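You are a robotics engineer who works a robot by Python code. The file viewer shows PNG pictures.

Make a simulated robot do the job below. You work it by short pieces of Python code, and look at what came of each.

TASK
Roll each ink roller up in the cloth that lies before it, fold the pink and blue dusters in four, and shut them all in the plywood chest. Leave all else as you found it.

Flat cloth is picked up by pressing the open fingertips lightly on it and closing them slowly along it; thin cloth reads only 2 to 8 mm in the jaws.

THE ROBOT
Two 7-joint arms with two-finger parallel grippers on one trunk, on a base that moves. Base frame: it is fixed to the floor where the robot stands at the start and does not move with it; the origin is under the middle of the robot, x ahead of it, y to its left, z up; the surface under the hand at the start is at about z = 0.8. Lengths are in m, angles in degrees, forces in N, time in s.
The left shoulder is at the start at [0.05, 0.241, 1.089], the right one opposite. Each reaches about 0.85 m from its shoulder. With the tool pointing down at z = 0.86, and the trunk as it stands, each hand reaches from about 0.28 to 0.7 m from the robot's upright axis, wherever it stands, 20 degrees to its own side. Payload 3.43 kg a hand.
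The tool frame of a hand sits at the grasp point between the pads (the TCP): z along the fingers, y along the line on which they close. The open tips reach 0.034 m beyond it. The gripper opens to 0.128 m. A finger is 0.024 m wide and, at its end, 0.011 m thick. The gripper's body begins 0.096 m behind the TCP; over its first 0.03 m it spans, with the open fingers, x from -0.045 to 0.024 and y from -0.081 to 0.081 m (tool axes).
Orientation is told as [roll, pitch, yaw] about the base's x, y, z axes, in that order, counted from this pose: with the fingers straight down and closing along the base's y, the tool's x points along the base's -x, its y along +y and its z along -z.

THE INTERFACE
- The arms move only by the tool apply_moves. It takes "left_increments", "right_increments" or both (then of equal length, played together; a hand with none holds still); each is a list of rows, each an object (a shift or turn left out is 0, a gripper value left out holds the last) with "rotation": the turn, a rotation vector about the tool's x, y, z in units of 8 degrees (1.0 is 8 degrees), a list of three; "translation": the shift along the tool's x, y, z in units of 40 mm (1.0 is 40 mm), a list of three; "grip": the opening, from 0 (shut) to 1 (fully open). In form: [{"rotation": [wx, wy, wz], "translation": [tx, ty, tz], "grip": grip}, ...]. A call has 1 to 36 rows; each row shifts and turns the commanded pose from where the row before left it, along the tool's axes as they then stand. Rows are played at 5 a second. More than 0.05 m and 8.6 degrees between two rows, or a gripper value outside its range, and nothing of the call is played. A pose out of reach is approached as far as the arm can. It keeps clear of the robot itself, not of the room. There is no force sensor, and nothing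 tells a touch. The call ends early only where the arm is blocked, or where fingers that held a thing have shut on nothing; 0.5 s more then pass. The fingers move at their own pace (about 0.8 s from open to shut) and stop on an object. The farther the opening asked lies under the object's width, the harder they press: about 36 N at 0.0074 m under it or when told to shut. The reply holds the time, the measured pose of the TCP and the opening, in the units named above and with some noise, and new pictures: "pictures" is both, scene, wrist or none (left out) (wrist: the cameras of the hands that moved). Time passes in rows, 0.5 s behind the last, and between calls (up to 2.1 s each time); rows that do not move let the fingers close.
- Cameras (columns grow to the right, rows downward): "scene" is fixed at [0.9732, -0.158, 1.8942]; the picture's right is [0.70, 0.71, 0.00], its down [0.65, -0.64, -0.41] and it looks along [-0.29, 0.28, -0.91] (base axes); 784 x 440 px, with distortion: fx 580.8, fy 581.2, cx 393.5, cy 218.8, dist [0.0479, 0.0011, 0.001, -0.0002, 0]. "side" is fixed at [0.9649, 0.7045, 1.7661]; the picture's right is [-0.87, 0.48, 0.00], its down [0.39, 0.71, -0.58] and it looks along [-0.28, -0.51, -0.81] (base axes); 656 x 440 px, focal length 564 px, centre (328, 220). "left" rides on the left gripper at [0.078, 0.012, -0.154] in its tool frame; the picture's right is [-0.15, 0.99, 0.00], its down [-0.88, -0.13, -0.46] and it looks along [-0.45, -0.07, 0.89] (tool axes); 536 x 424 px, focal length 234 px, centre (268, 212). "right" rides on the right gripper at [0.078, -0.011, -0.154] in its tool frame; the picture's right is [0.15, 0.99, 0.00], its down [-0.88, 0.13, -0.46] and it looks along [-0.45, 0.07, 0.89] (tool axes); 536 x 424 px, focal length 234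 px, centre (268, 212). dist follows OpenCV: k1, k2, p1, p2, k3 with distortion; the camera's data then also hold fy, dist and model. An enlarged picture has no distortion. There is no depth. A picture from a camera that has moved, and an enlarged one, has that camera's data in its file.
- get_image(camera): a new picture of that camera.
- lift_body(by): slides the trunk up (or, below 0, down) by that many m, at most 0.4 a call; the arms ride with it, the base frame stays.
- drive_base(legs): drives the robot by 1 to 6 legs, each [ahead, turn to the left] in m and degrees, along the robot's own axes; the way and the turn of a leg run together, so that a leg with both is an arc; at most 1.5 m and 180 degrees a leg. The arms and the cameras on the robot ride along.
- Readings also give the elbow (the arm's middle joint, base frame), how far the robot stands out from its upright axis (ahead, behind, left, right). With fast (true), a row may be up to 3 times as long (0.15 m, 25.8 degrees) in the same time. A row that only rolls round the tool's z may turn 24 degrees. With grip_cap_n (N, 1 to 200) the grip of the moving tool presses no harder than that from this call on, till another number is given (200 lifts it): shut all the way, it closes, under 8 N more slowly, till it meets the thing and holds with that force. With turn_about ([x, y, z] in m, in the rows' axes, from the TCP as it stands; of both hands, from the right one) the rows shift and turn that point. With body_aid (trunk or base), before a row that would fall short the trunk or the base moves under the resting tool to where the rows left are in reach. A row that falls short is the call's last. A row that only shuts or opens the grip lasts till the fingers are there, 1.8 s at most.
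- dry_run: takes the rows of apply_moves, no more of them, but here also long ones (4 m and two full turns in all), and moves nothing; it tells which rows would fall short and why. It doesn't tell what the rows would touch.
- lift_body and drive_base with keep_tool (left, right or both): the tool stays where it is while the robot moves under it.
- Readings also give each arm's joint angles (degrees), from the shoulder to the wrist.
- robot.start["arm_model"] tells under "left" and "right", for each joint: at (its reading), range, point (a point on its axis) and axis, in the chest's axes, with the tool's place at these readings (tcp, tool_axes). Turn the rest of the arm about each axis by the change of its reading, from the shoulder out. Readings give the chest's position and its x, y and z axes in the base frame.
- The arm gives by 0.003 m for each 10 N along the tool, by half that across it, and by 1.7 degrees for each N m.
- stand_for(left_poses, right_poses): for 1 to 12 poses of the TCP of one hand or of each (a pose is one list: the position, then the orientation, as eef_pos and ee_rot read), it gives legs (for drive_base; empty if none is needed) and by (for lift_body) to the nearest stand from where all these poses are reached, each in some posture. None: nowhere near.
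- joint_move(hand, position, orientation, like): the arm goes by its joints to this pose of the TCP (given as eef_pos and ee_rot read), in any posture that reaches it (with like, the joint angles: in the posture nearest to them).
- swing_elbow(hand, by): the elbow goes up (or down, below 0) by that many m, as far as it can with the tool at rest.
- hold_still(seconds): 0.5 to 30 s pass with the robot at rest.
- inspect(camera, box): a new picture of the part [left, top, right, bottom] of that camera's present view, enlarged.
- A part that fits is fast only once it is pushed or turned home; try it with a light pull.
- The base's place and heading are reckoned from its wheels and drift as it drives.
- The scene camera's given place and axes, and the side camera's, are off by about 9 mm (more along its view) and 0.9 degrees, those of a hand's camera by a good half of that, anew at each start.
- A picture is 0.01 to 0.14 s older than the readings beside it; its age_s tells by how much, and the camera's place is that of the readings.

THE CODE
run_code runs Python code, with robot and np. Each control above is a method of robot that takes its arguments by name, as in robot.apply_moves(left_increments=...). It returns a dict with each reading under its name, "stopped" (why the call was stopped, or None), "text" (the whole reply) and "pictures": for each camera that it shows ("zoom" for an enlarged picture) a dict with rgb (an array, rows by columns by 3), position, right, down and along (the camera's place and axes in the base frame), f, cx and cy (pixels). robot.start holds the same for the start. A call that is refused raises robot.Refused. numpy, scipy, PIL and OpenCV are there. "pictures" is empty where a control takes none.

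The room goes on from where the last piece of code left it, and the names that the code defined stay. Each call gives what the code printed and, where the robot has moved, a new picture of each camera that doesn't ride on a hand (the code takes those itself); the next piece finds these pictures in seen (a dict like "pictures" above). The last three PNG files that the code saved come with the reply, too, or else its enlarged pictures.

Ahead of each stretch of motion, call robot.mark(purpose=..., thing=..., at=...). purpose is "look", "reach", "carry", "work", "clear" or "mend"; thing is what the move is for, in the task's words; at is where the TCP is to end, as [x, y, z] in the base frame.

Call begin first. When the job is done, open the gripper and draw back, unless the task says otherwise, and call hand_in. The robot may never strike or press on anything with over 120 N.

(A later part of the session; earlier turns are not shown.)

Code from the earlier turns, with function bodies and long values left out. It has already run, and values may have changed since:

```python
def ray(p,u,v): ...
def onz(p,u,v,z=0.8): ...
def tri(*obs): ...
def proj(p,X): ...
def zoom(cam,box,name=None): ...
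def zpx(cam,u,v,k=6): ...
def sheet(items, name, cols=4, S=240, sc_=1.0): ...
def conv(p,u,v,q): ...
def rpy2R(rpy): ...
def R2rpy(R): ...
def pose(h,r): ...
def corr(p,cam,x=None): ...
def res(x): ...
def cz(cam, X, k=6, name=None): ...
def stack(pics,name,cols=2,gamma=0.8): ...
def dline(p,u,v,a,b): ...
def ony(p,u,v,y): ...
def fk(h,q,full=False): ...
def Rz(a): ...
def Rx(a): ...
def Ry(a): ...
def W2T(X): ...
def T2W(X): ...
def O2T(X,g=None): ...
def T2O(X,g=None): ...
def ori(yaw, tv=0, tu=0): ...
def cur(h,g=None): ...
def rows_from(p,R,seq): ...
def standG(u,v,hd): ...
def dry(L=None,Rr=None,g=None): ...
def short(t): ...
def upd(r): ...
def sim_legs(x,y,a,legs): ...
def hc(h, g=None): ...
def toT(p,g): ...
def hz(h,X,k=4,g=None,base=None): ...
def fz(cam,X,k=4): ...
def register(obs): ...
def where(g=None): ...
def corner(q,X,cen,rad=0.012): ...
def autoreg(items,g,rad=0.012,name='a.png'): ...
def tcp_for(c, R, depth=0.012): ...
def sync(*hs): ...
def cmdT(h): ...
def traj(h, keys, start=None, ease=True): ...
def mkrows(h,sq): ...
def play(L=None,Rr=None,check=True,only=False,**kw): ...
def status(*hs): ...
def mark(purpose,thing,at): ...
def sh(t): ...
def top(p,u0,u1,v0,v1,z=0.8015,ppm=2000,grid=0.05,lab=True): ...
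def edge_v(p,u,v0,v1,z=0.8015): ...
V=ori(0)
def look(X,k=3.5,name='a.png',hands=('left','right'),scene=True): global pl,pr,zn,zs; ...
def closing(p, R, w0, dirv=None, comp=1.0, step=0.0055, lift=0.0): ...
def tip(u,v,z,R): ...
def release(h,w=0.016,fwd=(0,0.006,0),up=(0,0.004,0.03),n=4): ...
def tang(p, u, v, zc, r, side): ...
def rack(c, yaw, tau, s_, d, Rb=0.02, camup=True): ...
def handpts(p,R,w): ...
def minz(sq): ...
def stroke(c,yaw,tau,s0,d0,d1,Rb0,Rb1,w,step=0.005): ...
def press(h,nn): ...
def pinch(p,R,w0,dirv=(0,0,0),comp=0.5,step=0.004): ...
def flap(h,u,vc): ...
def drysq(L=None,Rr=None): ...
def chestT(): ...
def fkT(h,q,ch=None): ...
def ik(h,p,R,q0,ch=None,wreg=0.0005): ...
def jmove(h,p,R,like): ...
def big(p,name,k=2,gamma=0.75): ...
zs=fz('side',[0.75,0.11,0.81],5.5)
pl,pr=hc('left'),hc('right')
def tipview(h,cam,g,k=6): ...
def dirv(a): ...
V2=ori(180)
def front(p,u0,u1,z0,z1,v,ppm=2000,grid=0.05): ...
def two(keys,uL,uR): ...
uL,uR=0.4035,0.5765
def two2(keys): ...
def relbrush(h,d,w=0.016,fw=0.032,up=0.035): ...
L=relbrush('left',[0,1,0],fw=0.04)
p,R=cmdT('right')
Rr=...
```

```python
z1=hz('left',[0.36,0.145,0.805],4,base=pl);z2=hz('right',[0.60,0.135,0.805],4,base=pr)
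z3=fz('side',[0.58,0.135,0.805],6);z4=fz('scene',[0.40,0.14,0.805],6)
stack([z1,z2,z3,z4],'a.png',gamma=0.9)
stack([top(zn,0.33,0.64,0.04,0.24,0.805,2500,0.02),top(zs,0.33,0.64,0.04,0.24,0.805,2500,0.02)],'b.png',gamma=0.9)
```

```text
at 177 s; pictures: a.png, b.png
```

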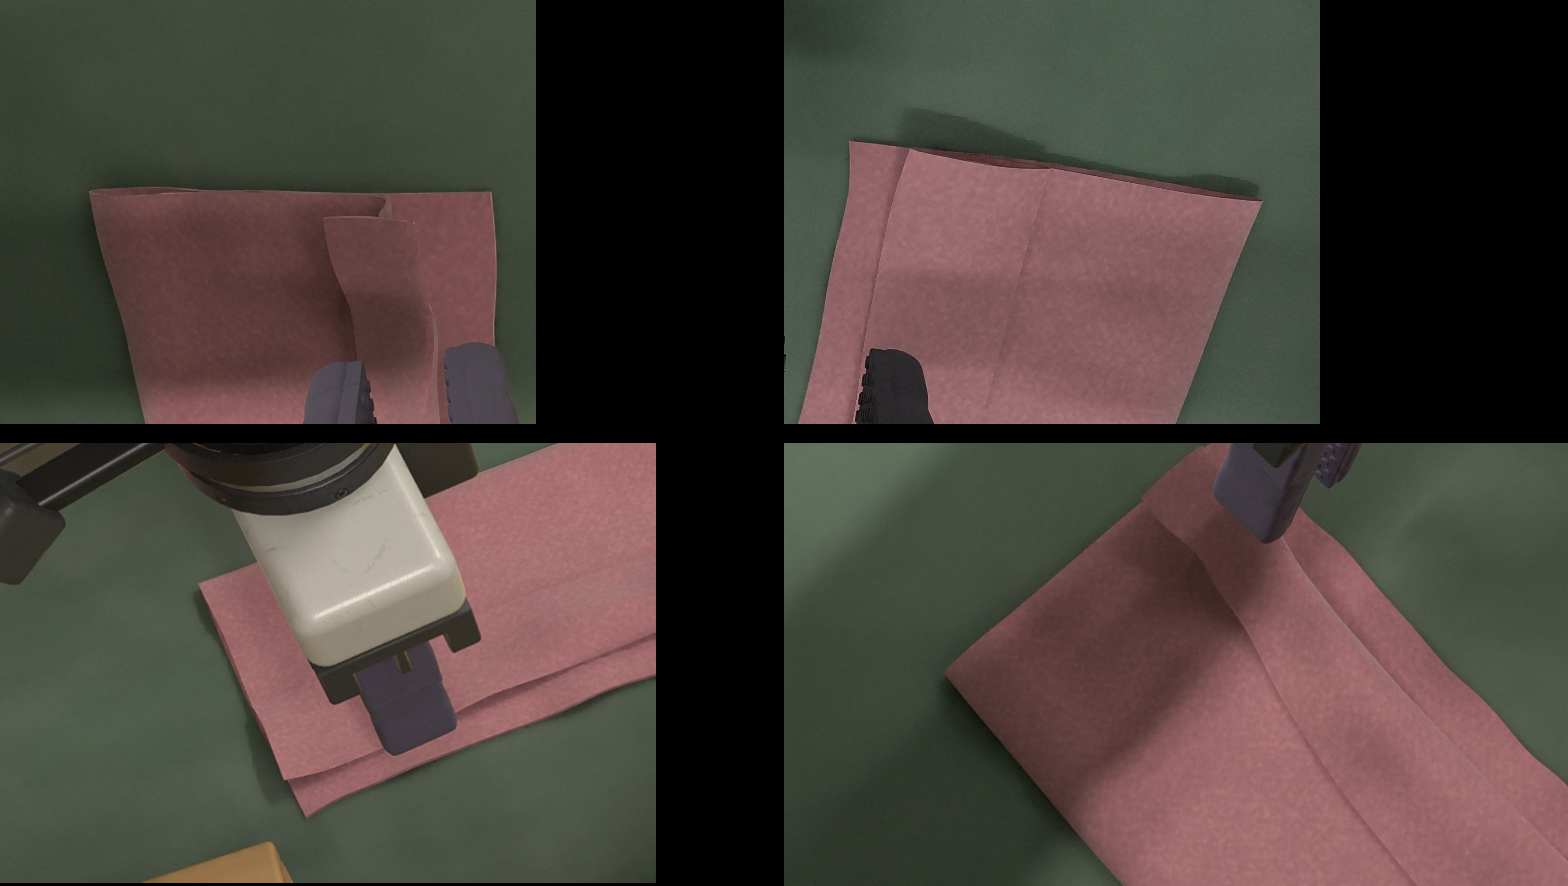

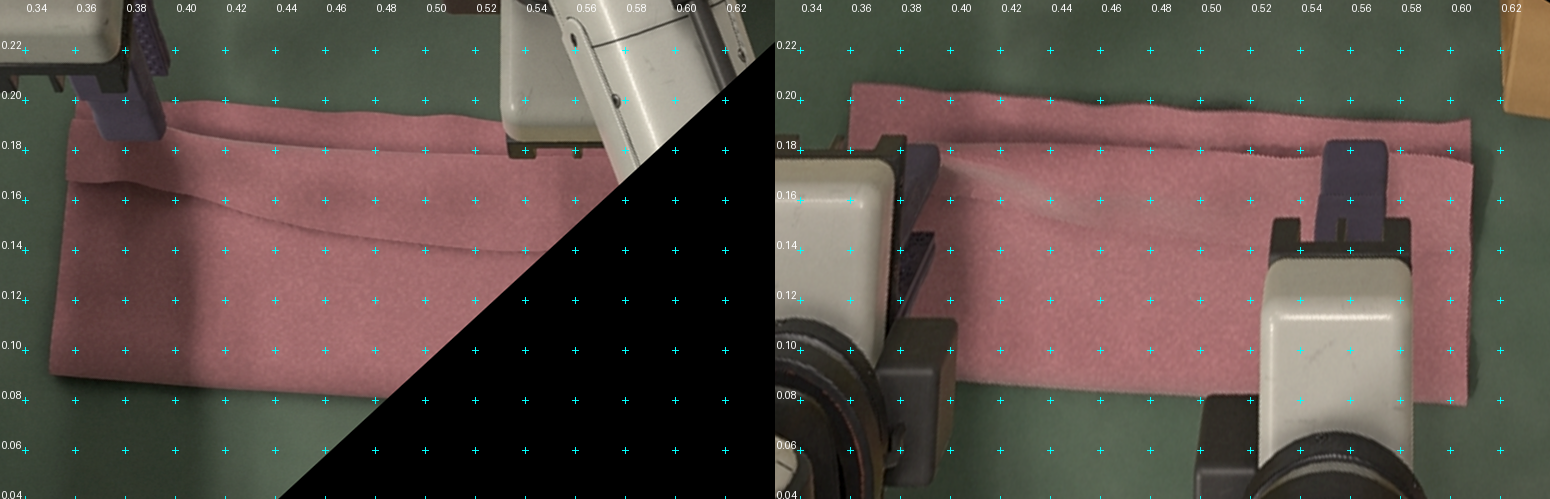

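```python
L=traj('left',[(5,tip(0.398,0.135,0.835,V),V,0.0),(4,tip(0.398,0.133,0.8082,V),V,None),(8,tip(0.402,0.203,0.8085,V),V,None)])
Rr=traj('right',[(9,[0.70,0.12,0.93],V2,0.04)])
mark('work','pink duster',L[-1][0])
r=play(L,Rr)
z3=fz('side',[0.48,0.15,0.805],4.2);z4=fz('scene',[0.46,0.15,0.805],3.6)
stack([z3,z4],'a.png',gamma=0.9)
stack([top(z4,0.33,0.64,0.04,0.24,0.805,2500,0.02),top(z3,0.33,0.64,0.04,0.24,0.805,2500,0.02)],'b.png',gamma=0.9)
```

```text
left [0.4008 0.2023 0.8425] err mm [-1.2 -0.7  0. ] deg [-0.1 -0.1 -0.1] w 0.0 elbow [0.1  0.22 1.12] q [  98   38 -102  106   94  -82    7]
right [0.6987 0.1192 0.9301] err mm [-1.3 -0.8  0.1] deg [0.1 0.1 0.1] w 0.0403 elbow [ 0.8  -0.17  1.15] q [102  29 -94  82 100 -93 -67]
at 180 s; pictures: scene, side, a.png, b.png
```

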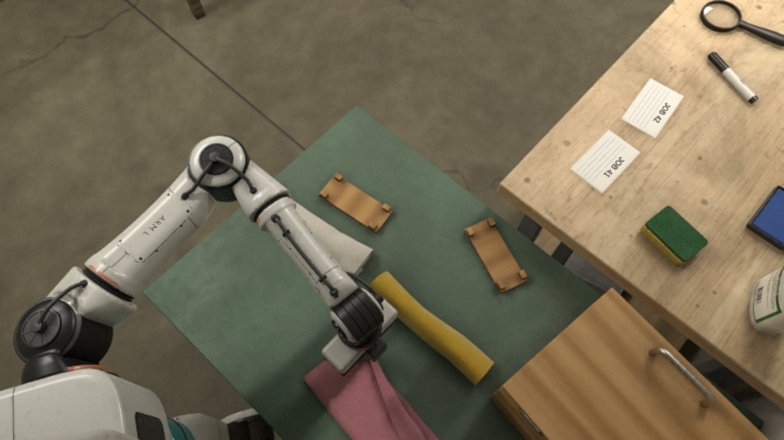

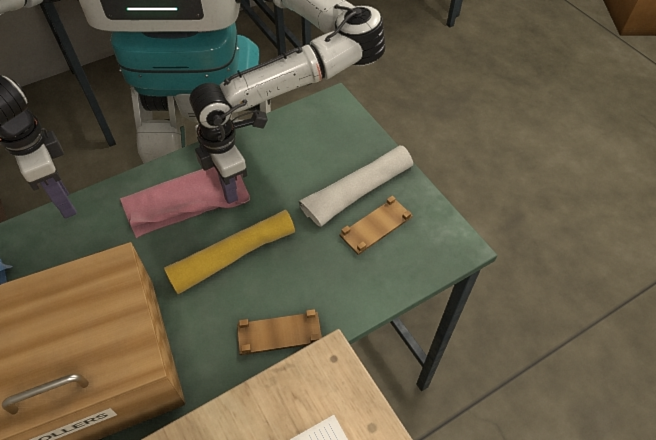

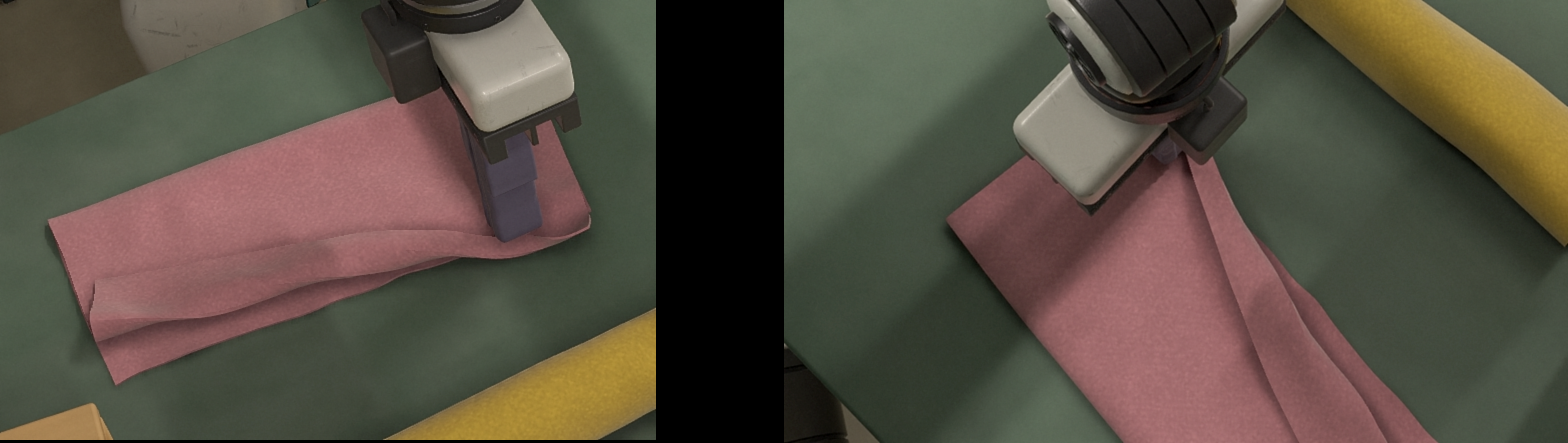

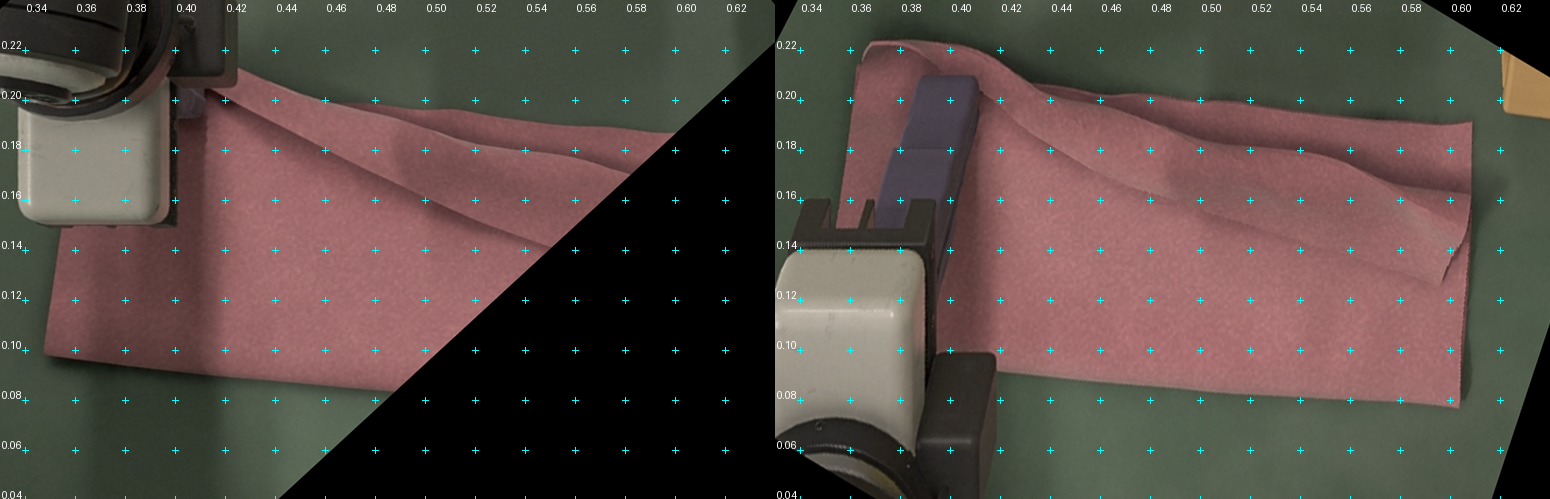

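```python
L=traj('left',[(5,tip(0.404,0.229,0.815,V),V,None),(3,tip(0.425,0.215,0.845,V),V,None),(5,tip(0.495,0.135,0.84,V),V,None)])
mark('work','pink duster',L[-1][0])
r=play(L)
z3=fz('side',[0.48,0.15,0.805],4.2);z4=fz('scene',[0.46,0.15,0.805],3.6);pl=hc('left');z1=hz('left',[0.47,0.17,0.805],2,base=pl)
stack([z3,z4,z1],'a.png',gamma=0.9)
stack([top(z4,0.33,0.64,0.04,0.26,0.805,2500,0.02),top(z3,0.33,0.64,0.04,0.26,0.805,2500,0.02)],'b.png',gamma=0.9)
```

```text
left [0.4941 0.1337 0.8737] err mm [-0.9 -1.3 -0.3] deg [0. 0. 0.] w 0.0 elbow [0.2  0.21 1.14] q [100  19 -99  98  99 -84  18]
at 183 s; pictures: scene, side, a.png, b.png
```

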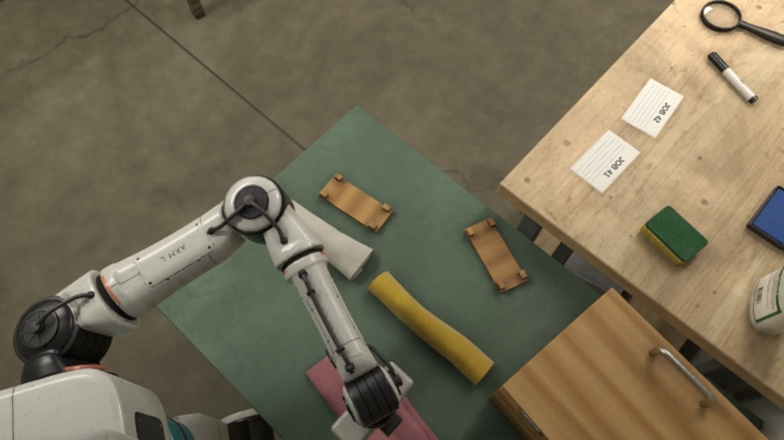

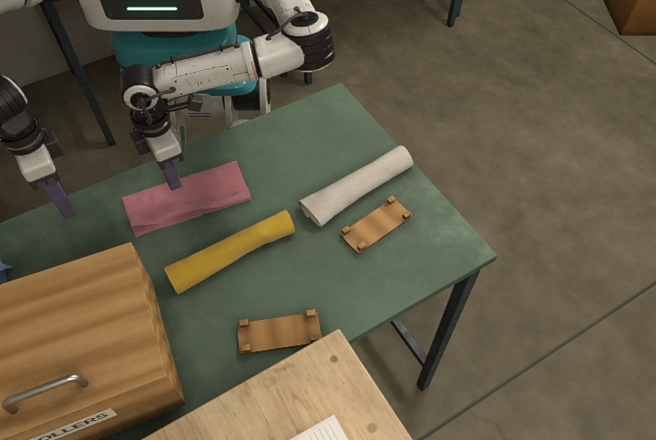

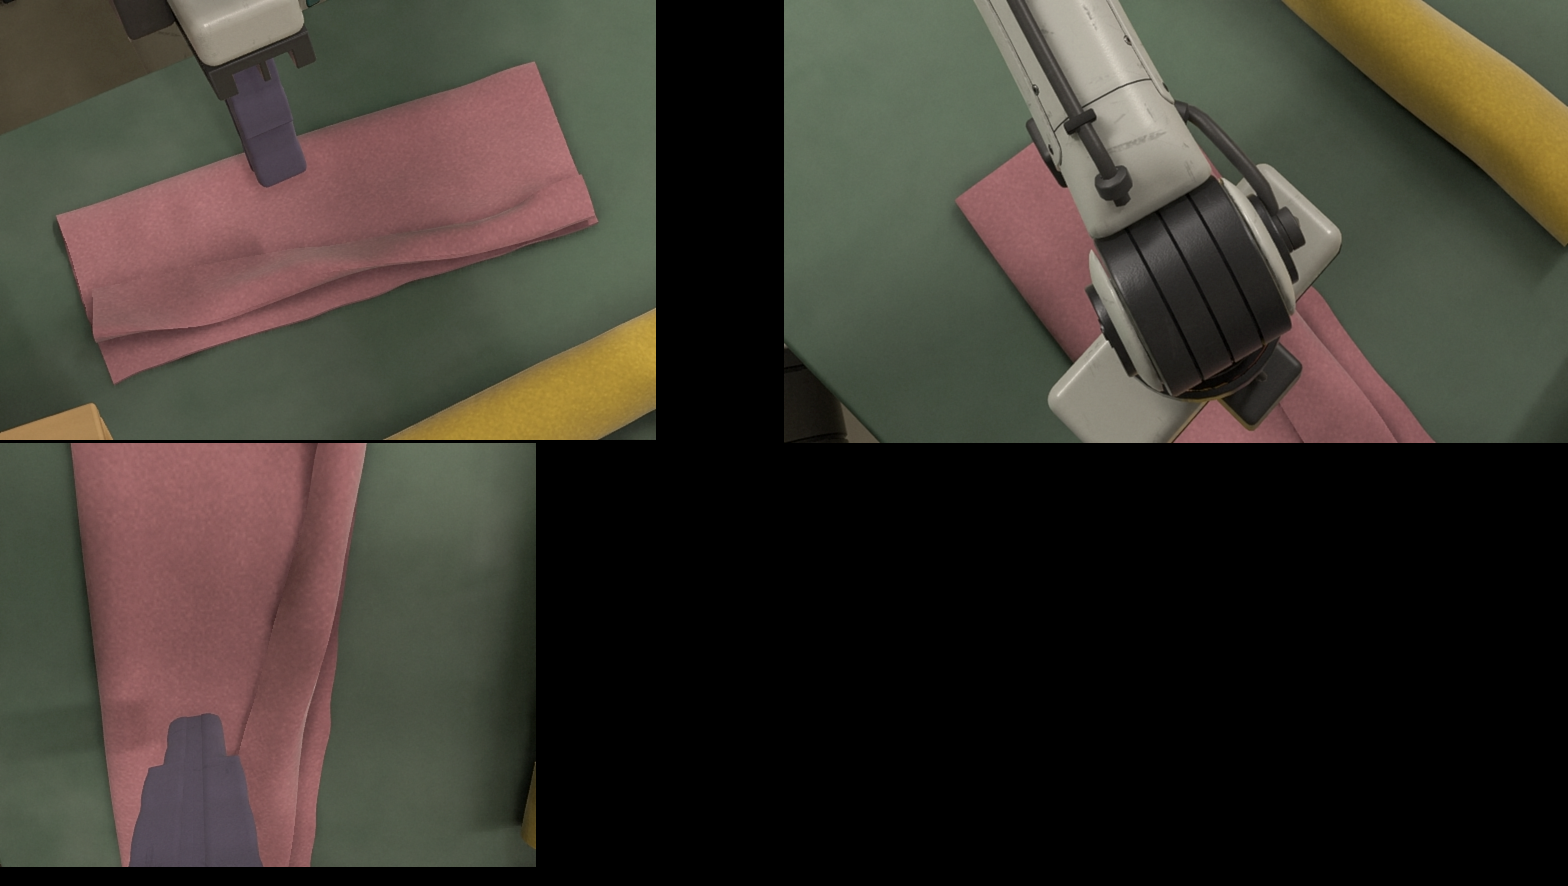

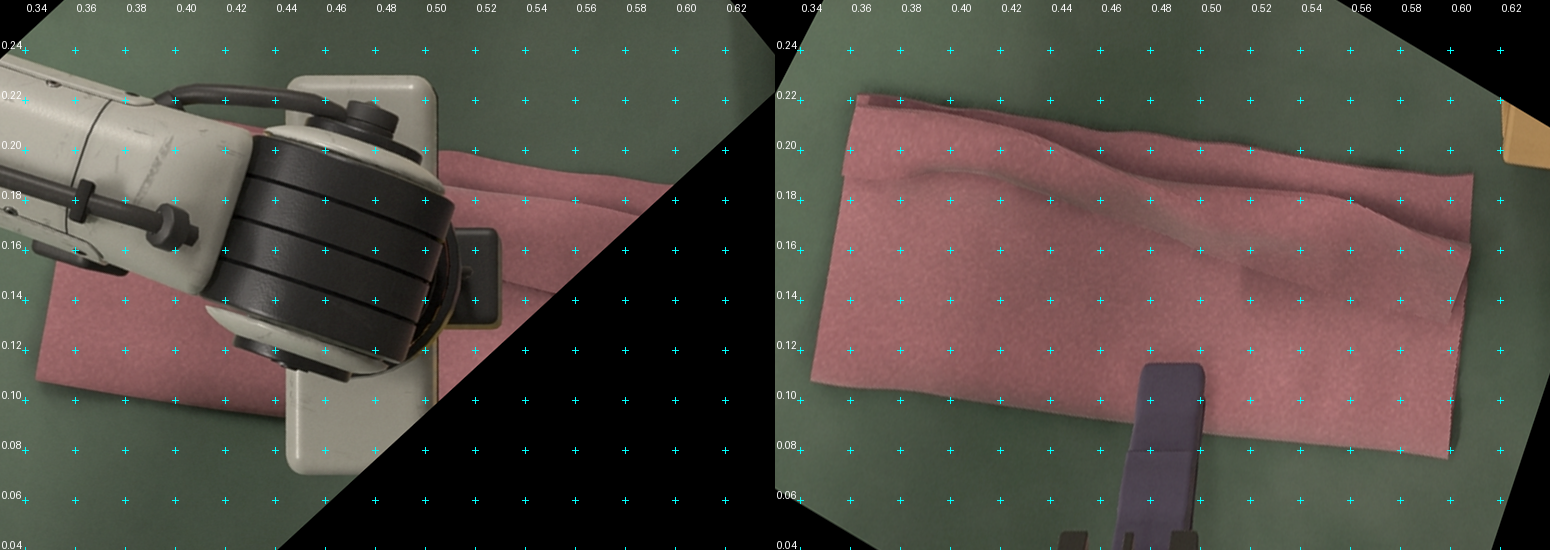

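```python
def pinpose(h,c,yaw,tv,w):
    R=Rz(yaw)@ori(0 if h=='left' else 180,tv);sg=-1 if h=='left' else 1
    return np.array(c)-R@np.array([0,sg*(w/2+0.005),0.034]),R,w
cL_=[0.402,0.152,0.8025];cR_=[0.562,0.103,0.8025]
pL0=pinpose('left',cL_,-7,1.0,0.012);pR0=pinpose('right',cR_,-7,1.0,0.012)
L=traj('left',[(8,pL0[0]+[0,0,0.025],pL0[1],0.012),(3,pL0[0]+[0,0,0.006],None,None),(3,pL0[0],None,None)])
Rr=traj('right',[(8,pR0[0]+[0.003,0,0.028],pR0[1],0.012),(3,pR0[0]+[0,0,0.006],None,None),(3,pR0[0],None,None)])
mark('mend','pink duster',pL0[0])
r=play(L,Rr)
n=10
L=[pinpose('left',cL_,-7,1.0+2.0*t*t,0.012+0.036*t) for t in np.linspace(0,1,n+1)[1:]]
Rr=[pinpose('right',cR_,-7,1.0+2.0*t*t,0.012+0.056*t) for t in np.linspace(0,1,n+1)[1:]]
r=play(L,Rr)
z3=fz('side',[0.48,0.15,0.805],4.2);pl=hc('left');pr=hc('right');z1=hz('left',[0.38,0.19,0.81],3,base=pl);z2=hz('right',[0.59,0.15,0.81],3,base=pr)
stack([z3,z1,z2],'a.png',gamma=0.9)
```

```text
left [0.4023 0.1615 0.8367] err mm [-0.9 -0.9  0. ] deg [-0.2 -0.1  0.1] w 0.012 elbow [0.11 0.22 1.12] q [  98   37 -103  113   92  -80    9]
right [0.5621 0.1126 0.8369] err mm [-1.1 -0.8  0.2] deg [ 0.1 -0.   0.2] w 0.0125 elbow [ 0.76 -0.11  1.11] q [ 94  18 -98  95  93 -82 -37]
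left [0.4043 0.1781 0.838 ] err mm [-1.  -0.9  0. ] deg [-0.1  0.   0.1] w 0.0482 elbow [0.11 0.22 1.13] q [ 100   37 -104  112   91  -80    8]
right [0.5648 0.1391 0.8386] err mm [-1.7 -0.8  0.1] deg [0.1 0.1 0.1] w 0.0677 elbow [ 0.75 -0.11  1.11] q [ 95  16 -99  90  93 -80 -40]
at 189 s; pictures: scene, side, a.png
```

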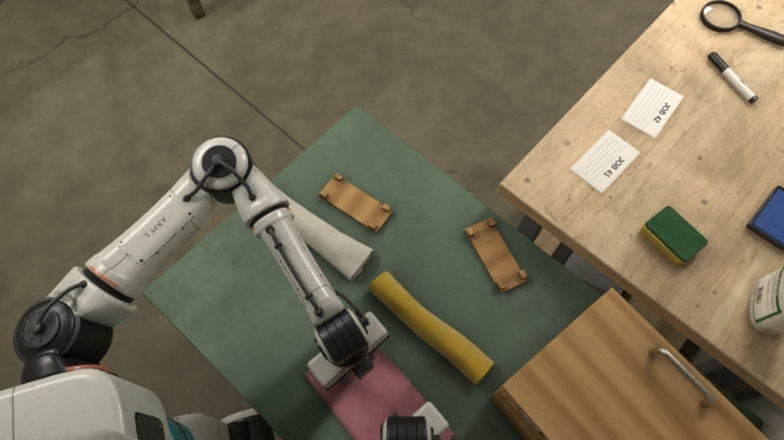

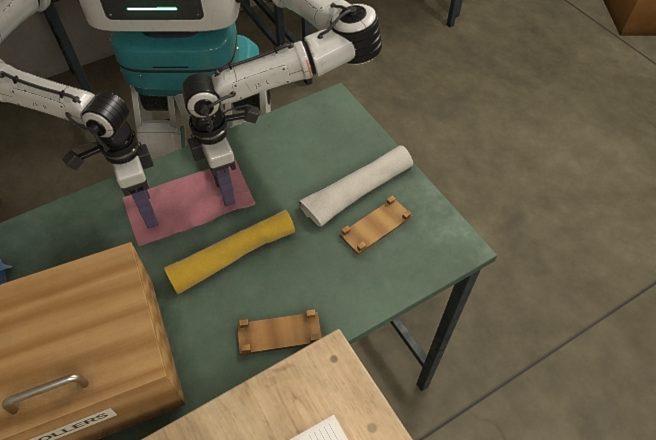

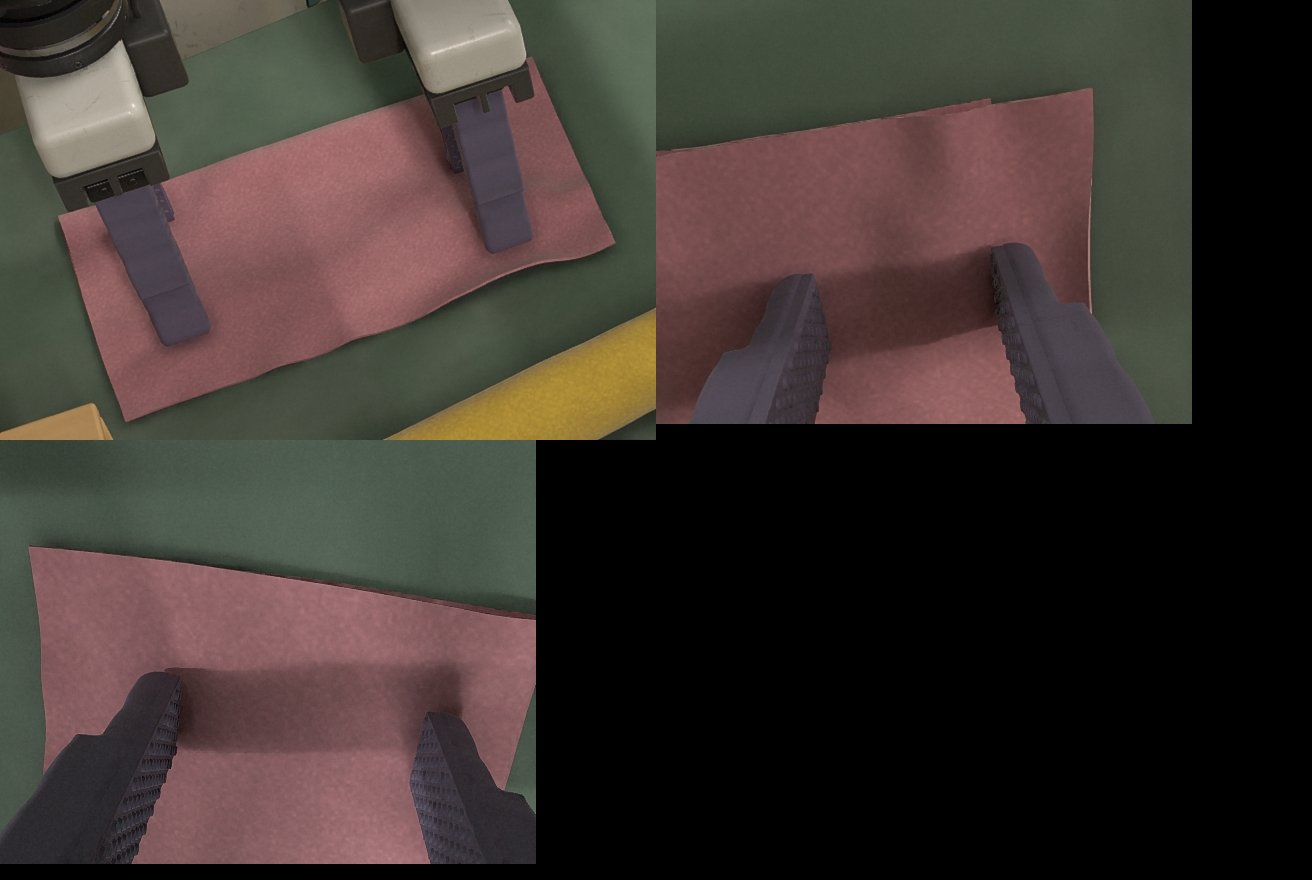

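```python
pl_,pr_=cmdT('left')[0],cmdT('right')[0]
L=traj('left',[(3,pl_+[0,0,0.025],None,None),(15,[0.48,0.155,0.885],ori(-97),0.046)])
Rr=traj('right',[(3,pr_+[0,0,0.025],None,None),(15,[0.80,0.11,0.95],ori(180,0,10),0.046)])
mark('reach','pink duster',[0.48,0.155,0.834])
r=play(L,Rr)
z3=fz('side',[0.48,0.15,0.805],4.0);pl=hc('left');pr=hc('right')
stack([z3,pl,pr],'a.png',gamma=0.9)
stack([top(pl,0.33,0.64,0.04,0.26,0.803,2500,0.02),top(z3,0.33,0.64,0.04,0.26,0.803,2500,0.02)],'b.png',gamma=0.9)
```

```text
left [0.4786 0.154  0.885 ] err mm [-1.4 -1.  -0. ] deg [-0.1  0.1 -0.1] w 0.0451 elbow [0.18 0.21 1.13] q [100  23 -96  98  99 -87 -82]
right [0.7989 0.1093 0.9505] err mm [-1.1 -0.7  0.5] deg [-0.1  0.1 -0.1] w 0.0463 elbow [ 0.81 -0.19  1.16] q [106  33 -98  77  93 -96 -78]
at 193 s; pictures: scene, side, a.png, b.png
```

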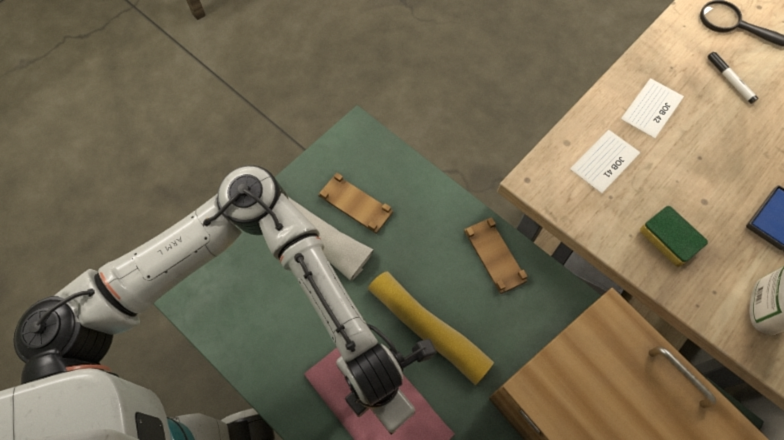

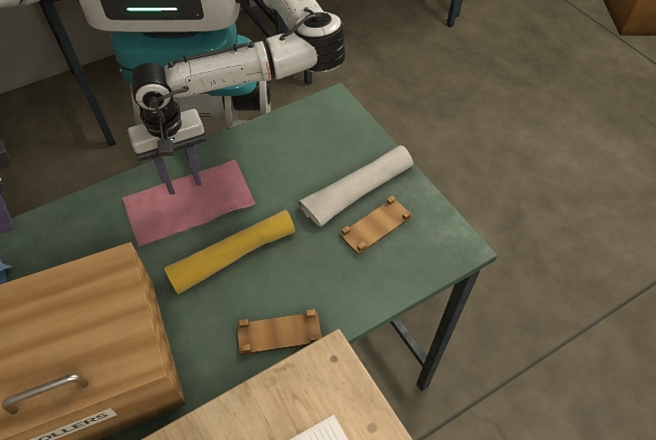

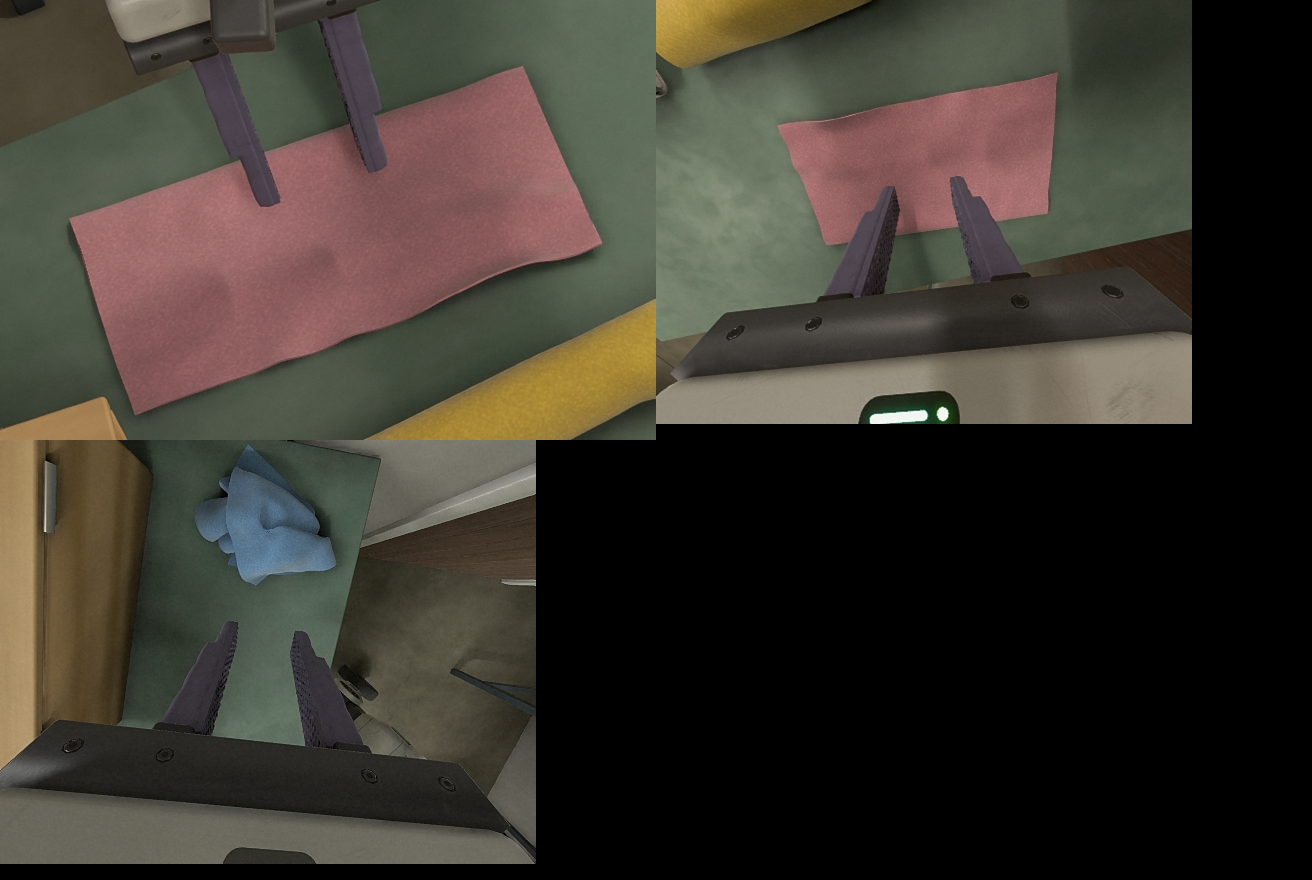

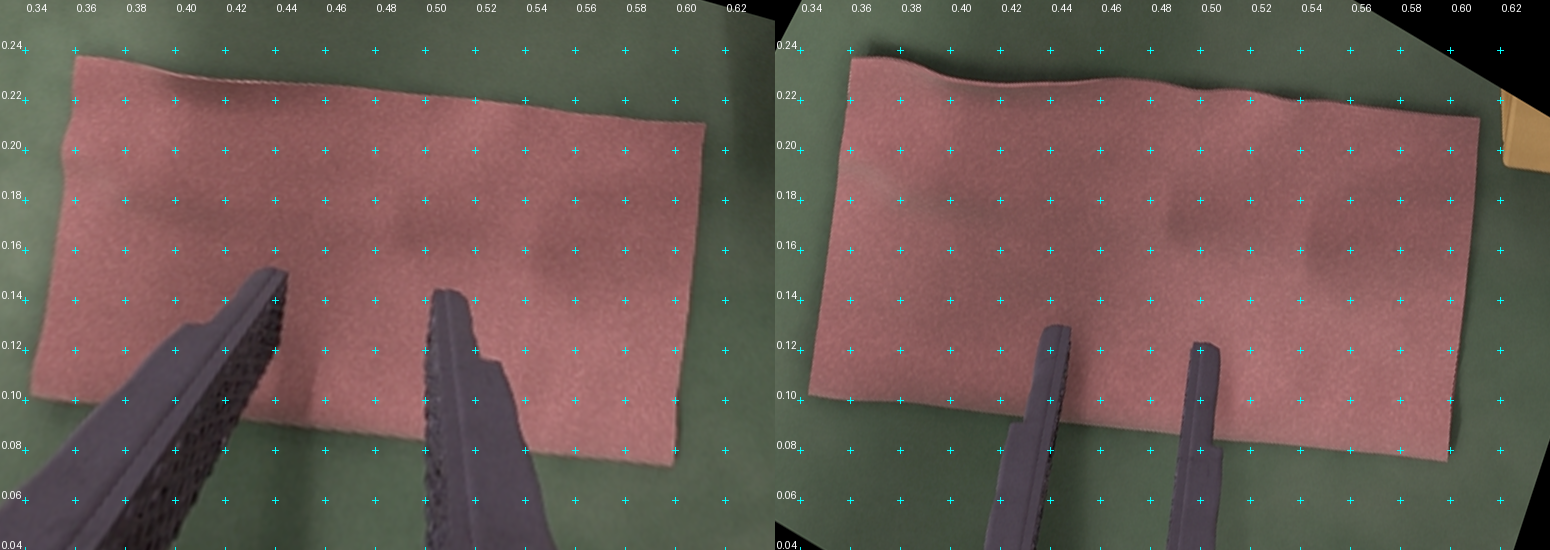

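```python
sync()
Rm=ori(-96);a=np.array([0.4782,0.152,0.8330]);w0=0.047
mark('reach','pink duster',a)
r=play(traj('left',[(4,a+[0,0,0.010],Rm,w0),(3,a,None,None)]))
mark('work','pink duster',a+[0,0,0.05])
r=play(pinch(a,Rm,w0))
r=play(traj('left',[(6,a+[0,0,0.055],None,None)]))
z3=fz('side',[0.48,0.15,0.825],4.5);z4=fz('scene',[0.48,0.15,0.825],3.6);pl=hc('left');z1=hz('left',[0.48,0.19,0.84],2,base=pl)
stack([z3,z4,z1],'a.png',gamma=0.9)
```

```text
left [0.4784 0.1524 0.8361] err mm [0.2 0.4 3.1] deg [ 0.3 -0.2 -0.2] w 0.0451 elbow [0.19 0.22 1.11] q [ 95  23 -98 100  93 -83 -80]
left [0.4791 0.1522 0.8361] err mm [0.9 0.2 2. ] deg [ 0.2 -0.2  0.1] w 0.0038 elbow [0.19 0.22 1.11] q [ 94  23 -98  99  93 -83 -80]
left [0.4787 0.1522 0.8881] err mm [0.5 0.2 0.1] deg [-0.  -0.1  0.1] w 0.0031 elbow [0.18 0.21 1.14] q [100  23 -95  99  98 -87 -80]
at 205 s; pictures: scene, side, a.png
```

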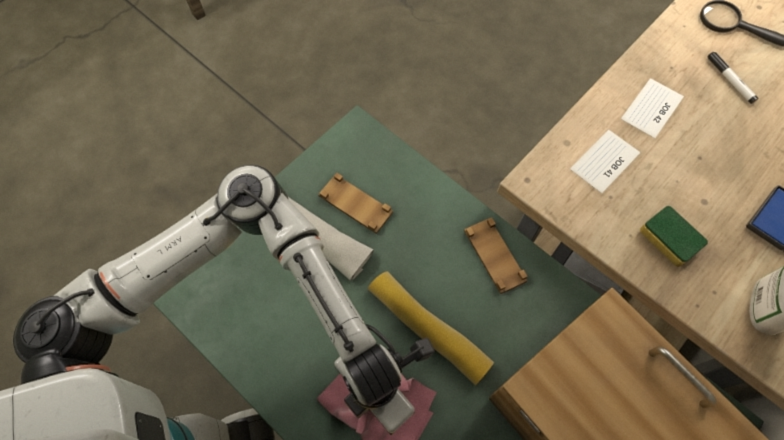

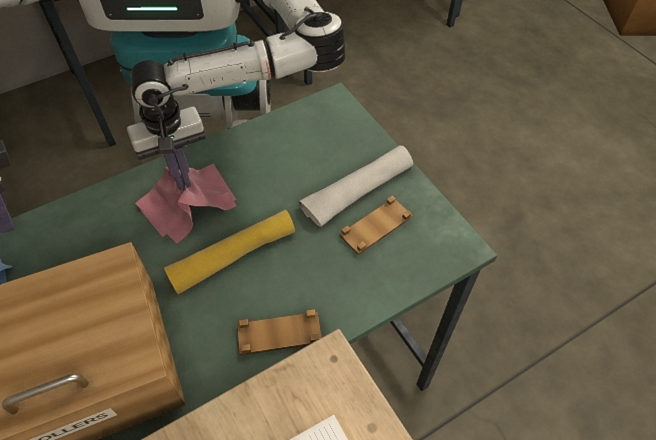

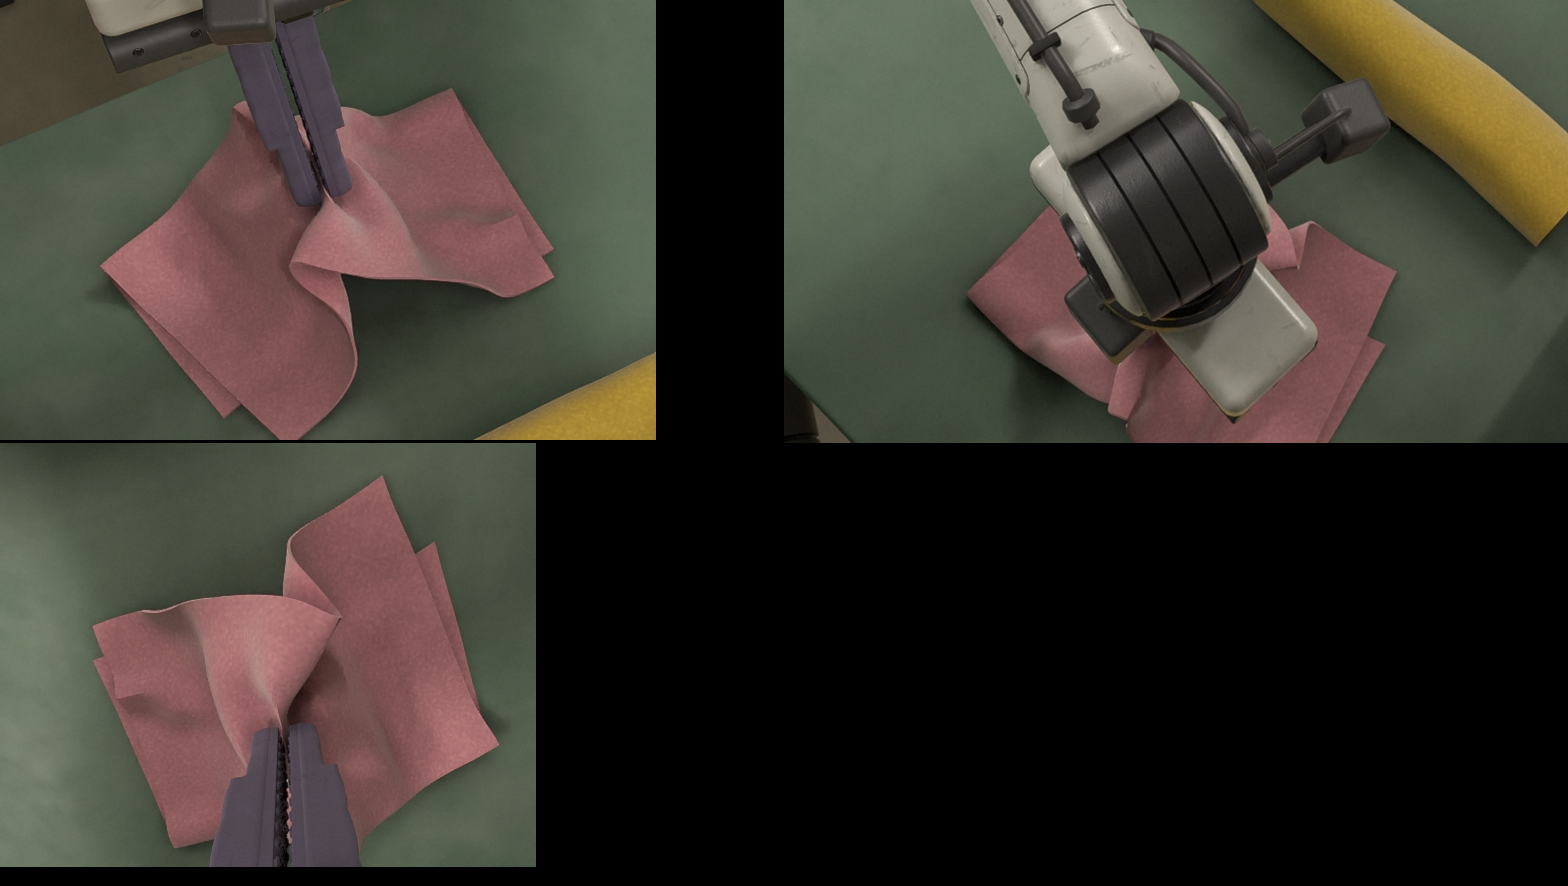

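```python
mark('work','pink duster',[0.40,0.15,0.965])
r=play(traj('left',[(5,[0.465,0.152,0.94],None,None),(5,[0.42,0.15,0.965],ori(-90),None)]))
z3=fz('side',[0.42,0.15,0.87],4.5);z4=fz('scene',[0.42,0.15,0.87],3.6);pl=hc('left');z1=hz('left',[0.42,0.17,0.89],2,base=pl);pr=hc('right')
stack([z3,z4,z1,pr],'a.png',gamma=0.9)
```

```text
left [0.4203 0.1501 0.9653] err mm [0.3 0.1 0.3] deg [-0.  -0.3 -0.2] w 0.0031 elbow [0.13 0.21 1.17] q [107  33 -90 108 107 -95 -74]
at 208 s; pictures: scene, side, a.png
```

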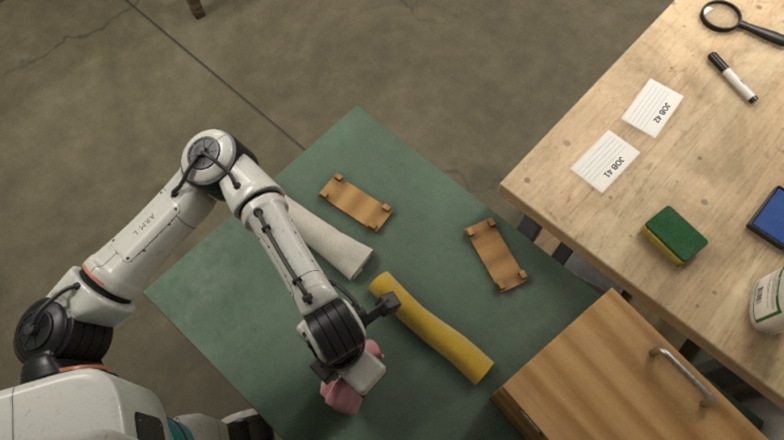

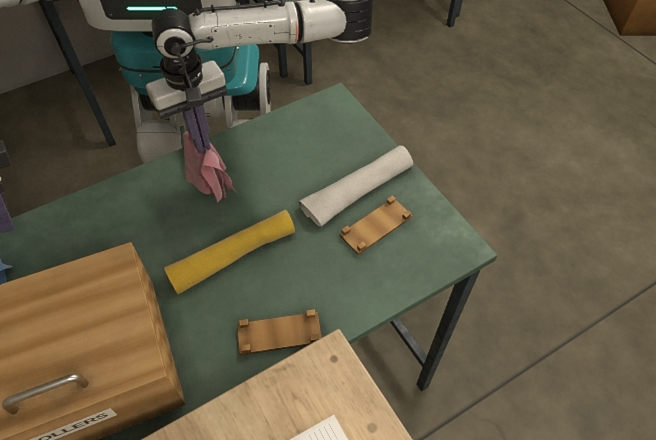

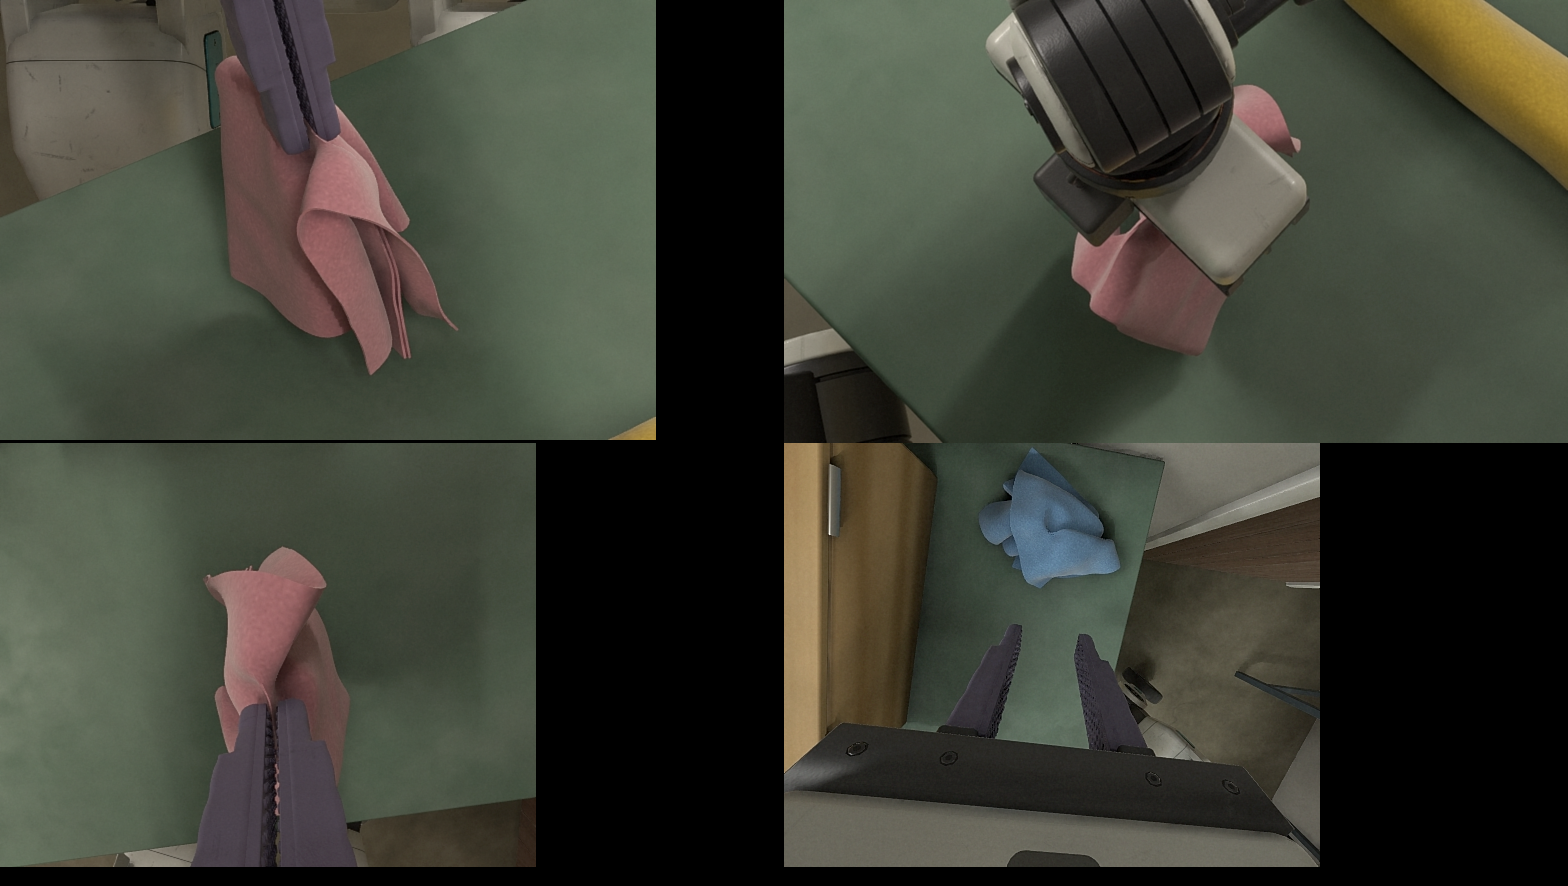

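```python
def laykeys(pts,yaw,v): 
    return [(n,tip(u,v,z,ori(yaw,0,tu)),ori(yaw,0,tu),None) for n,u,z,tu in pts]
L=traj('left',laykeys([(4,0.385,0.912,5),(5,0.33,0.88,14),(5,0.265,0.845,24),(5,0.215,0.822,32),(4,0.19,0.812,35)],-90,0.15))
mark('work','pink duster',L[-1][0])
r=play(L)
z3=fz('side',[0.25,0.15,0.81],5.5);z4=fz('scene',[0.25,0.15,0.81],4.5);pl=hc('left');z1=hz('left',[0.24,0.16,0.81],2,base=pl)
stack([z3,z4,z1],'a.png',gamma=0.9)
```

```text
left [0.171  0.1501 0.8395] err mm [ 0.5  0.1 -0.4] deg [ 0.3 -0.2  0. ] w 0.0031 elbow [-0.18 -0.05  1.08] q [  91  118 -104  137  106  -56 -139]
at 213 s; pictures: scene, side, a.png
```

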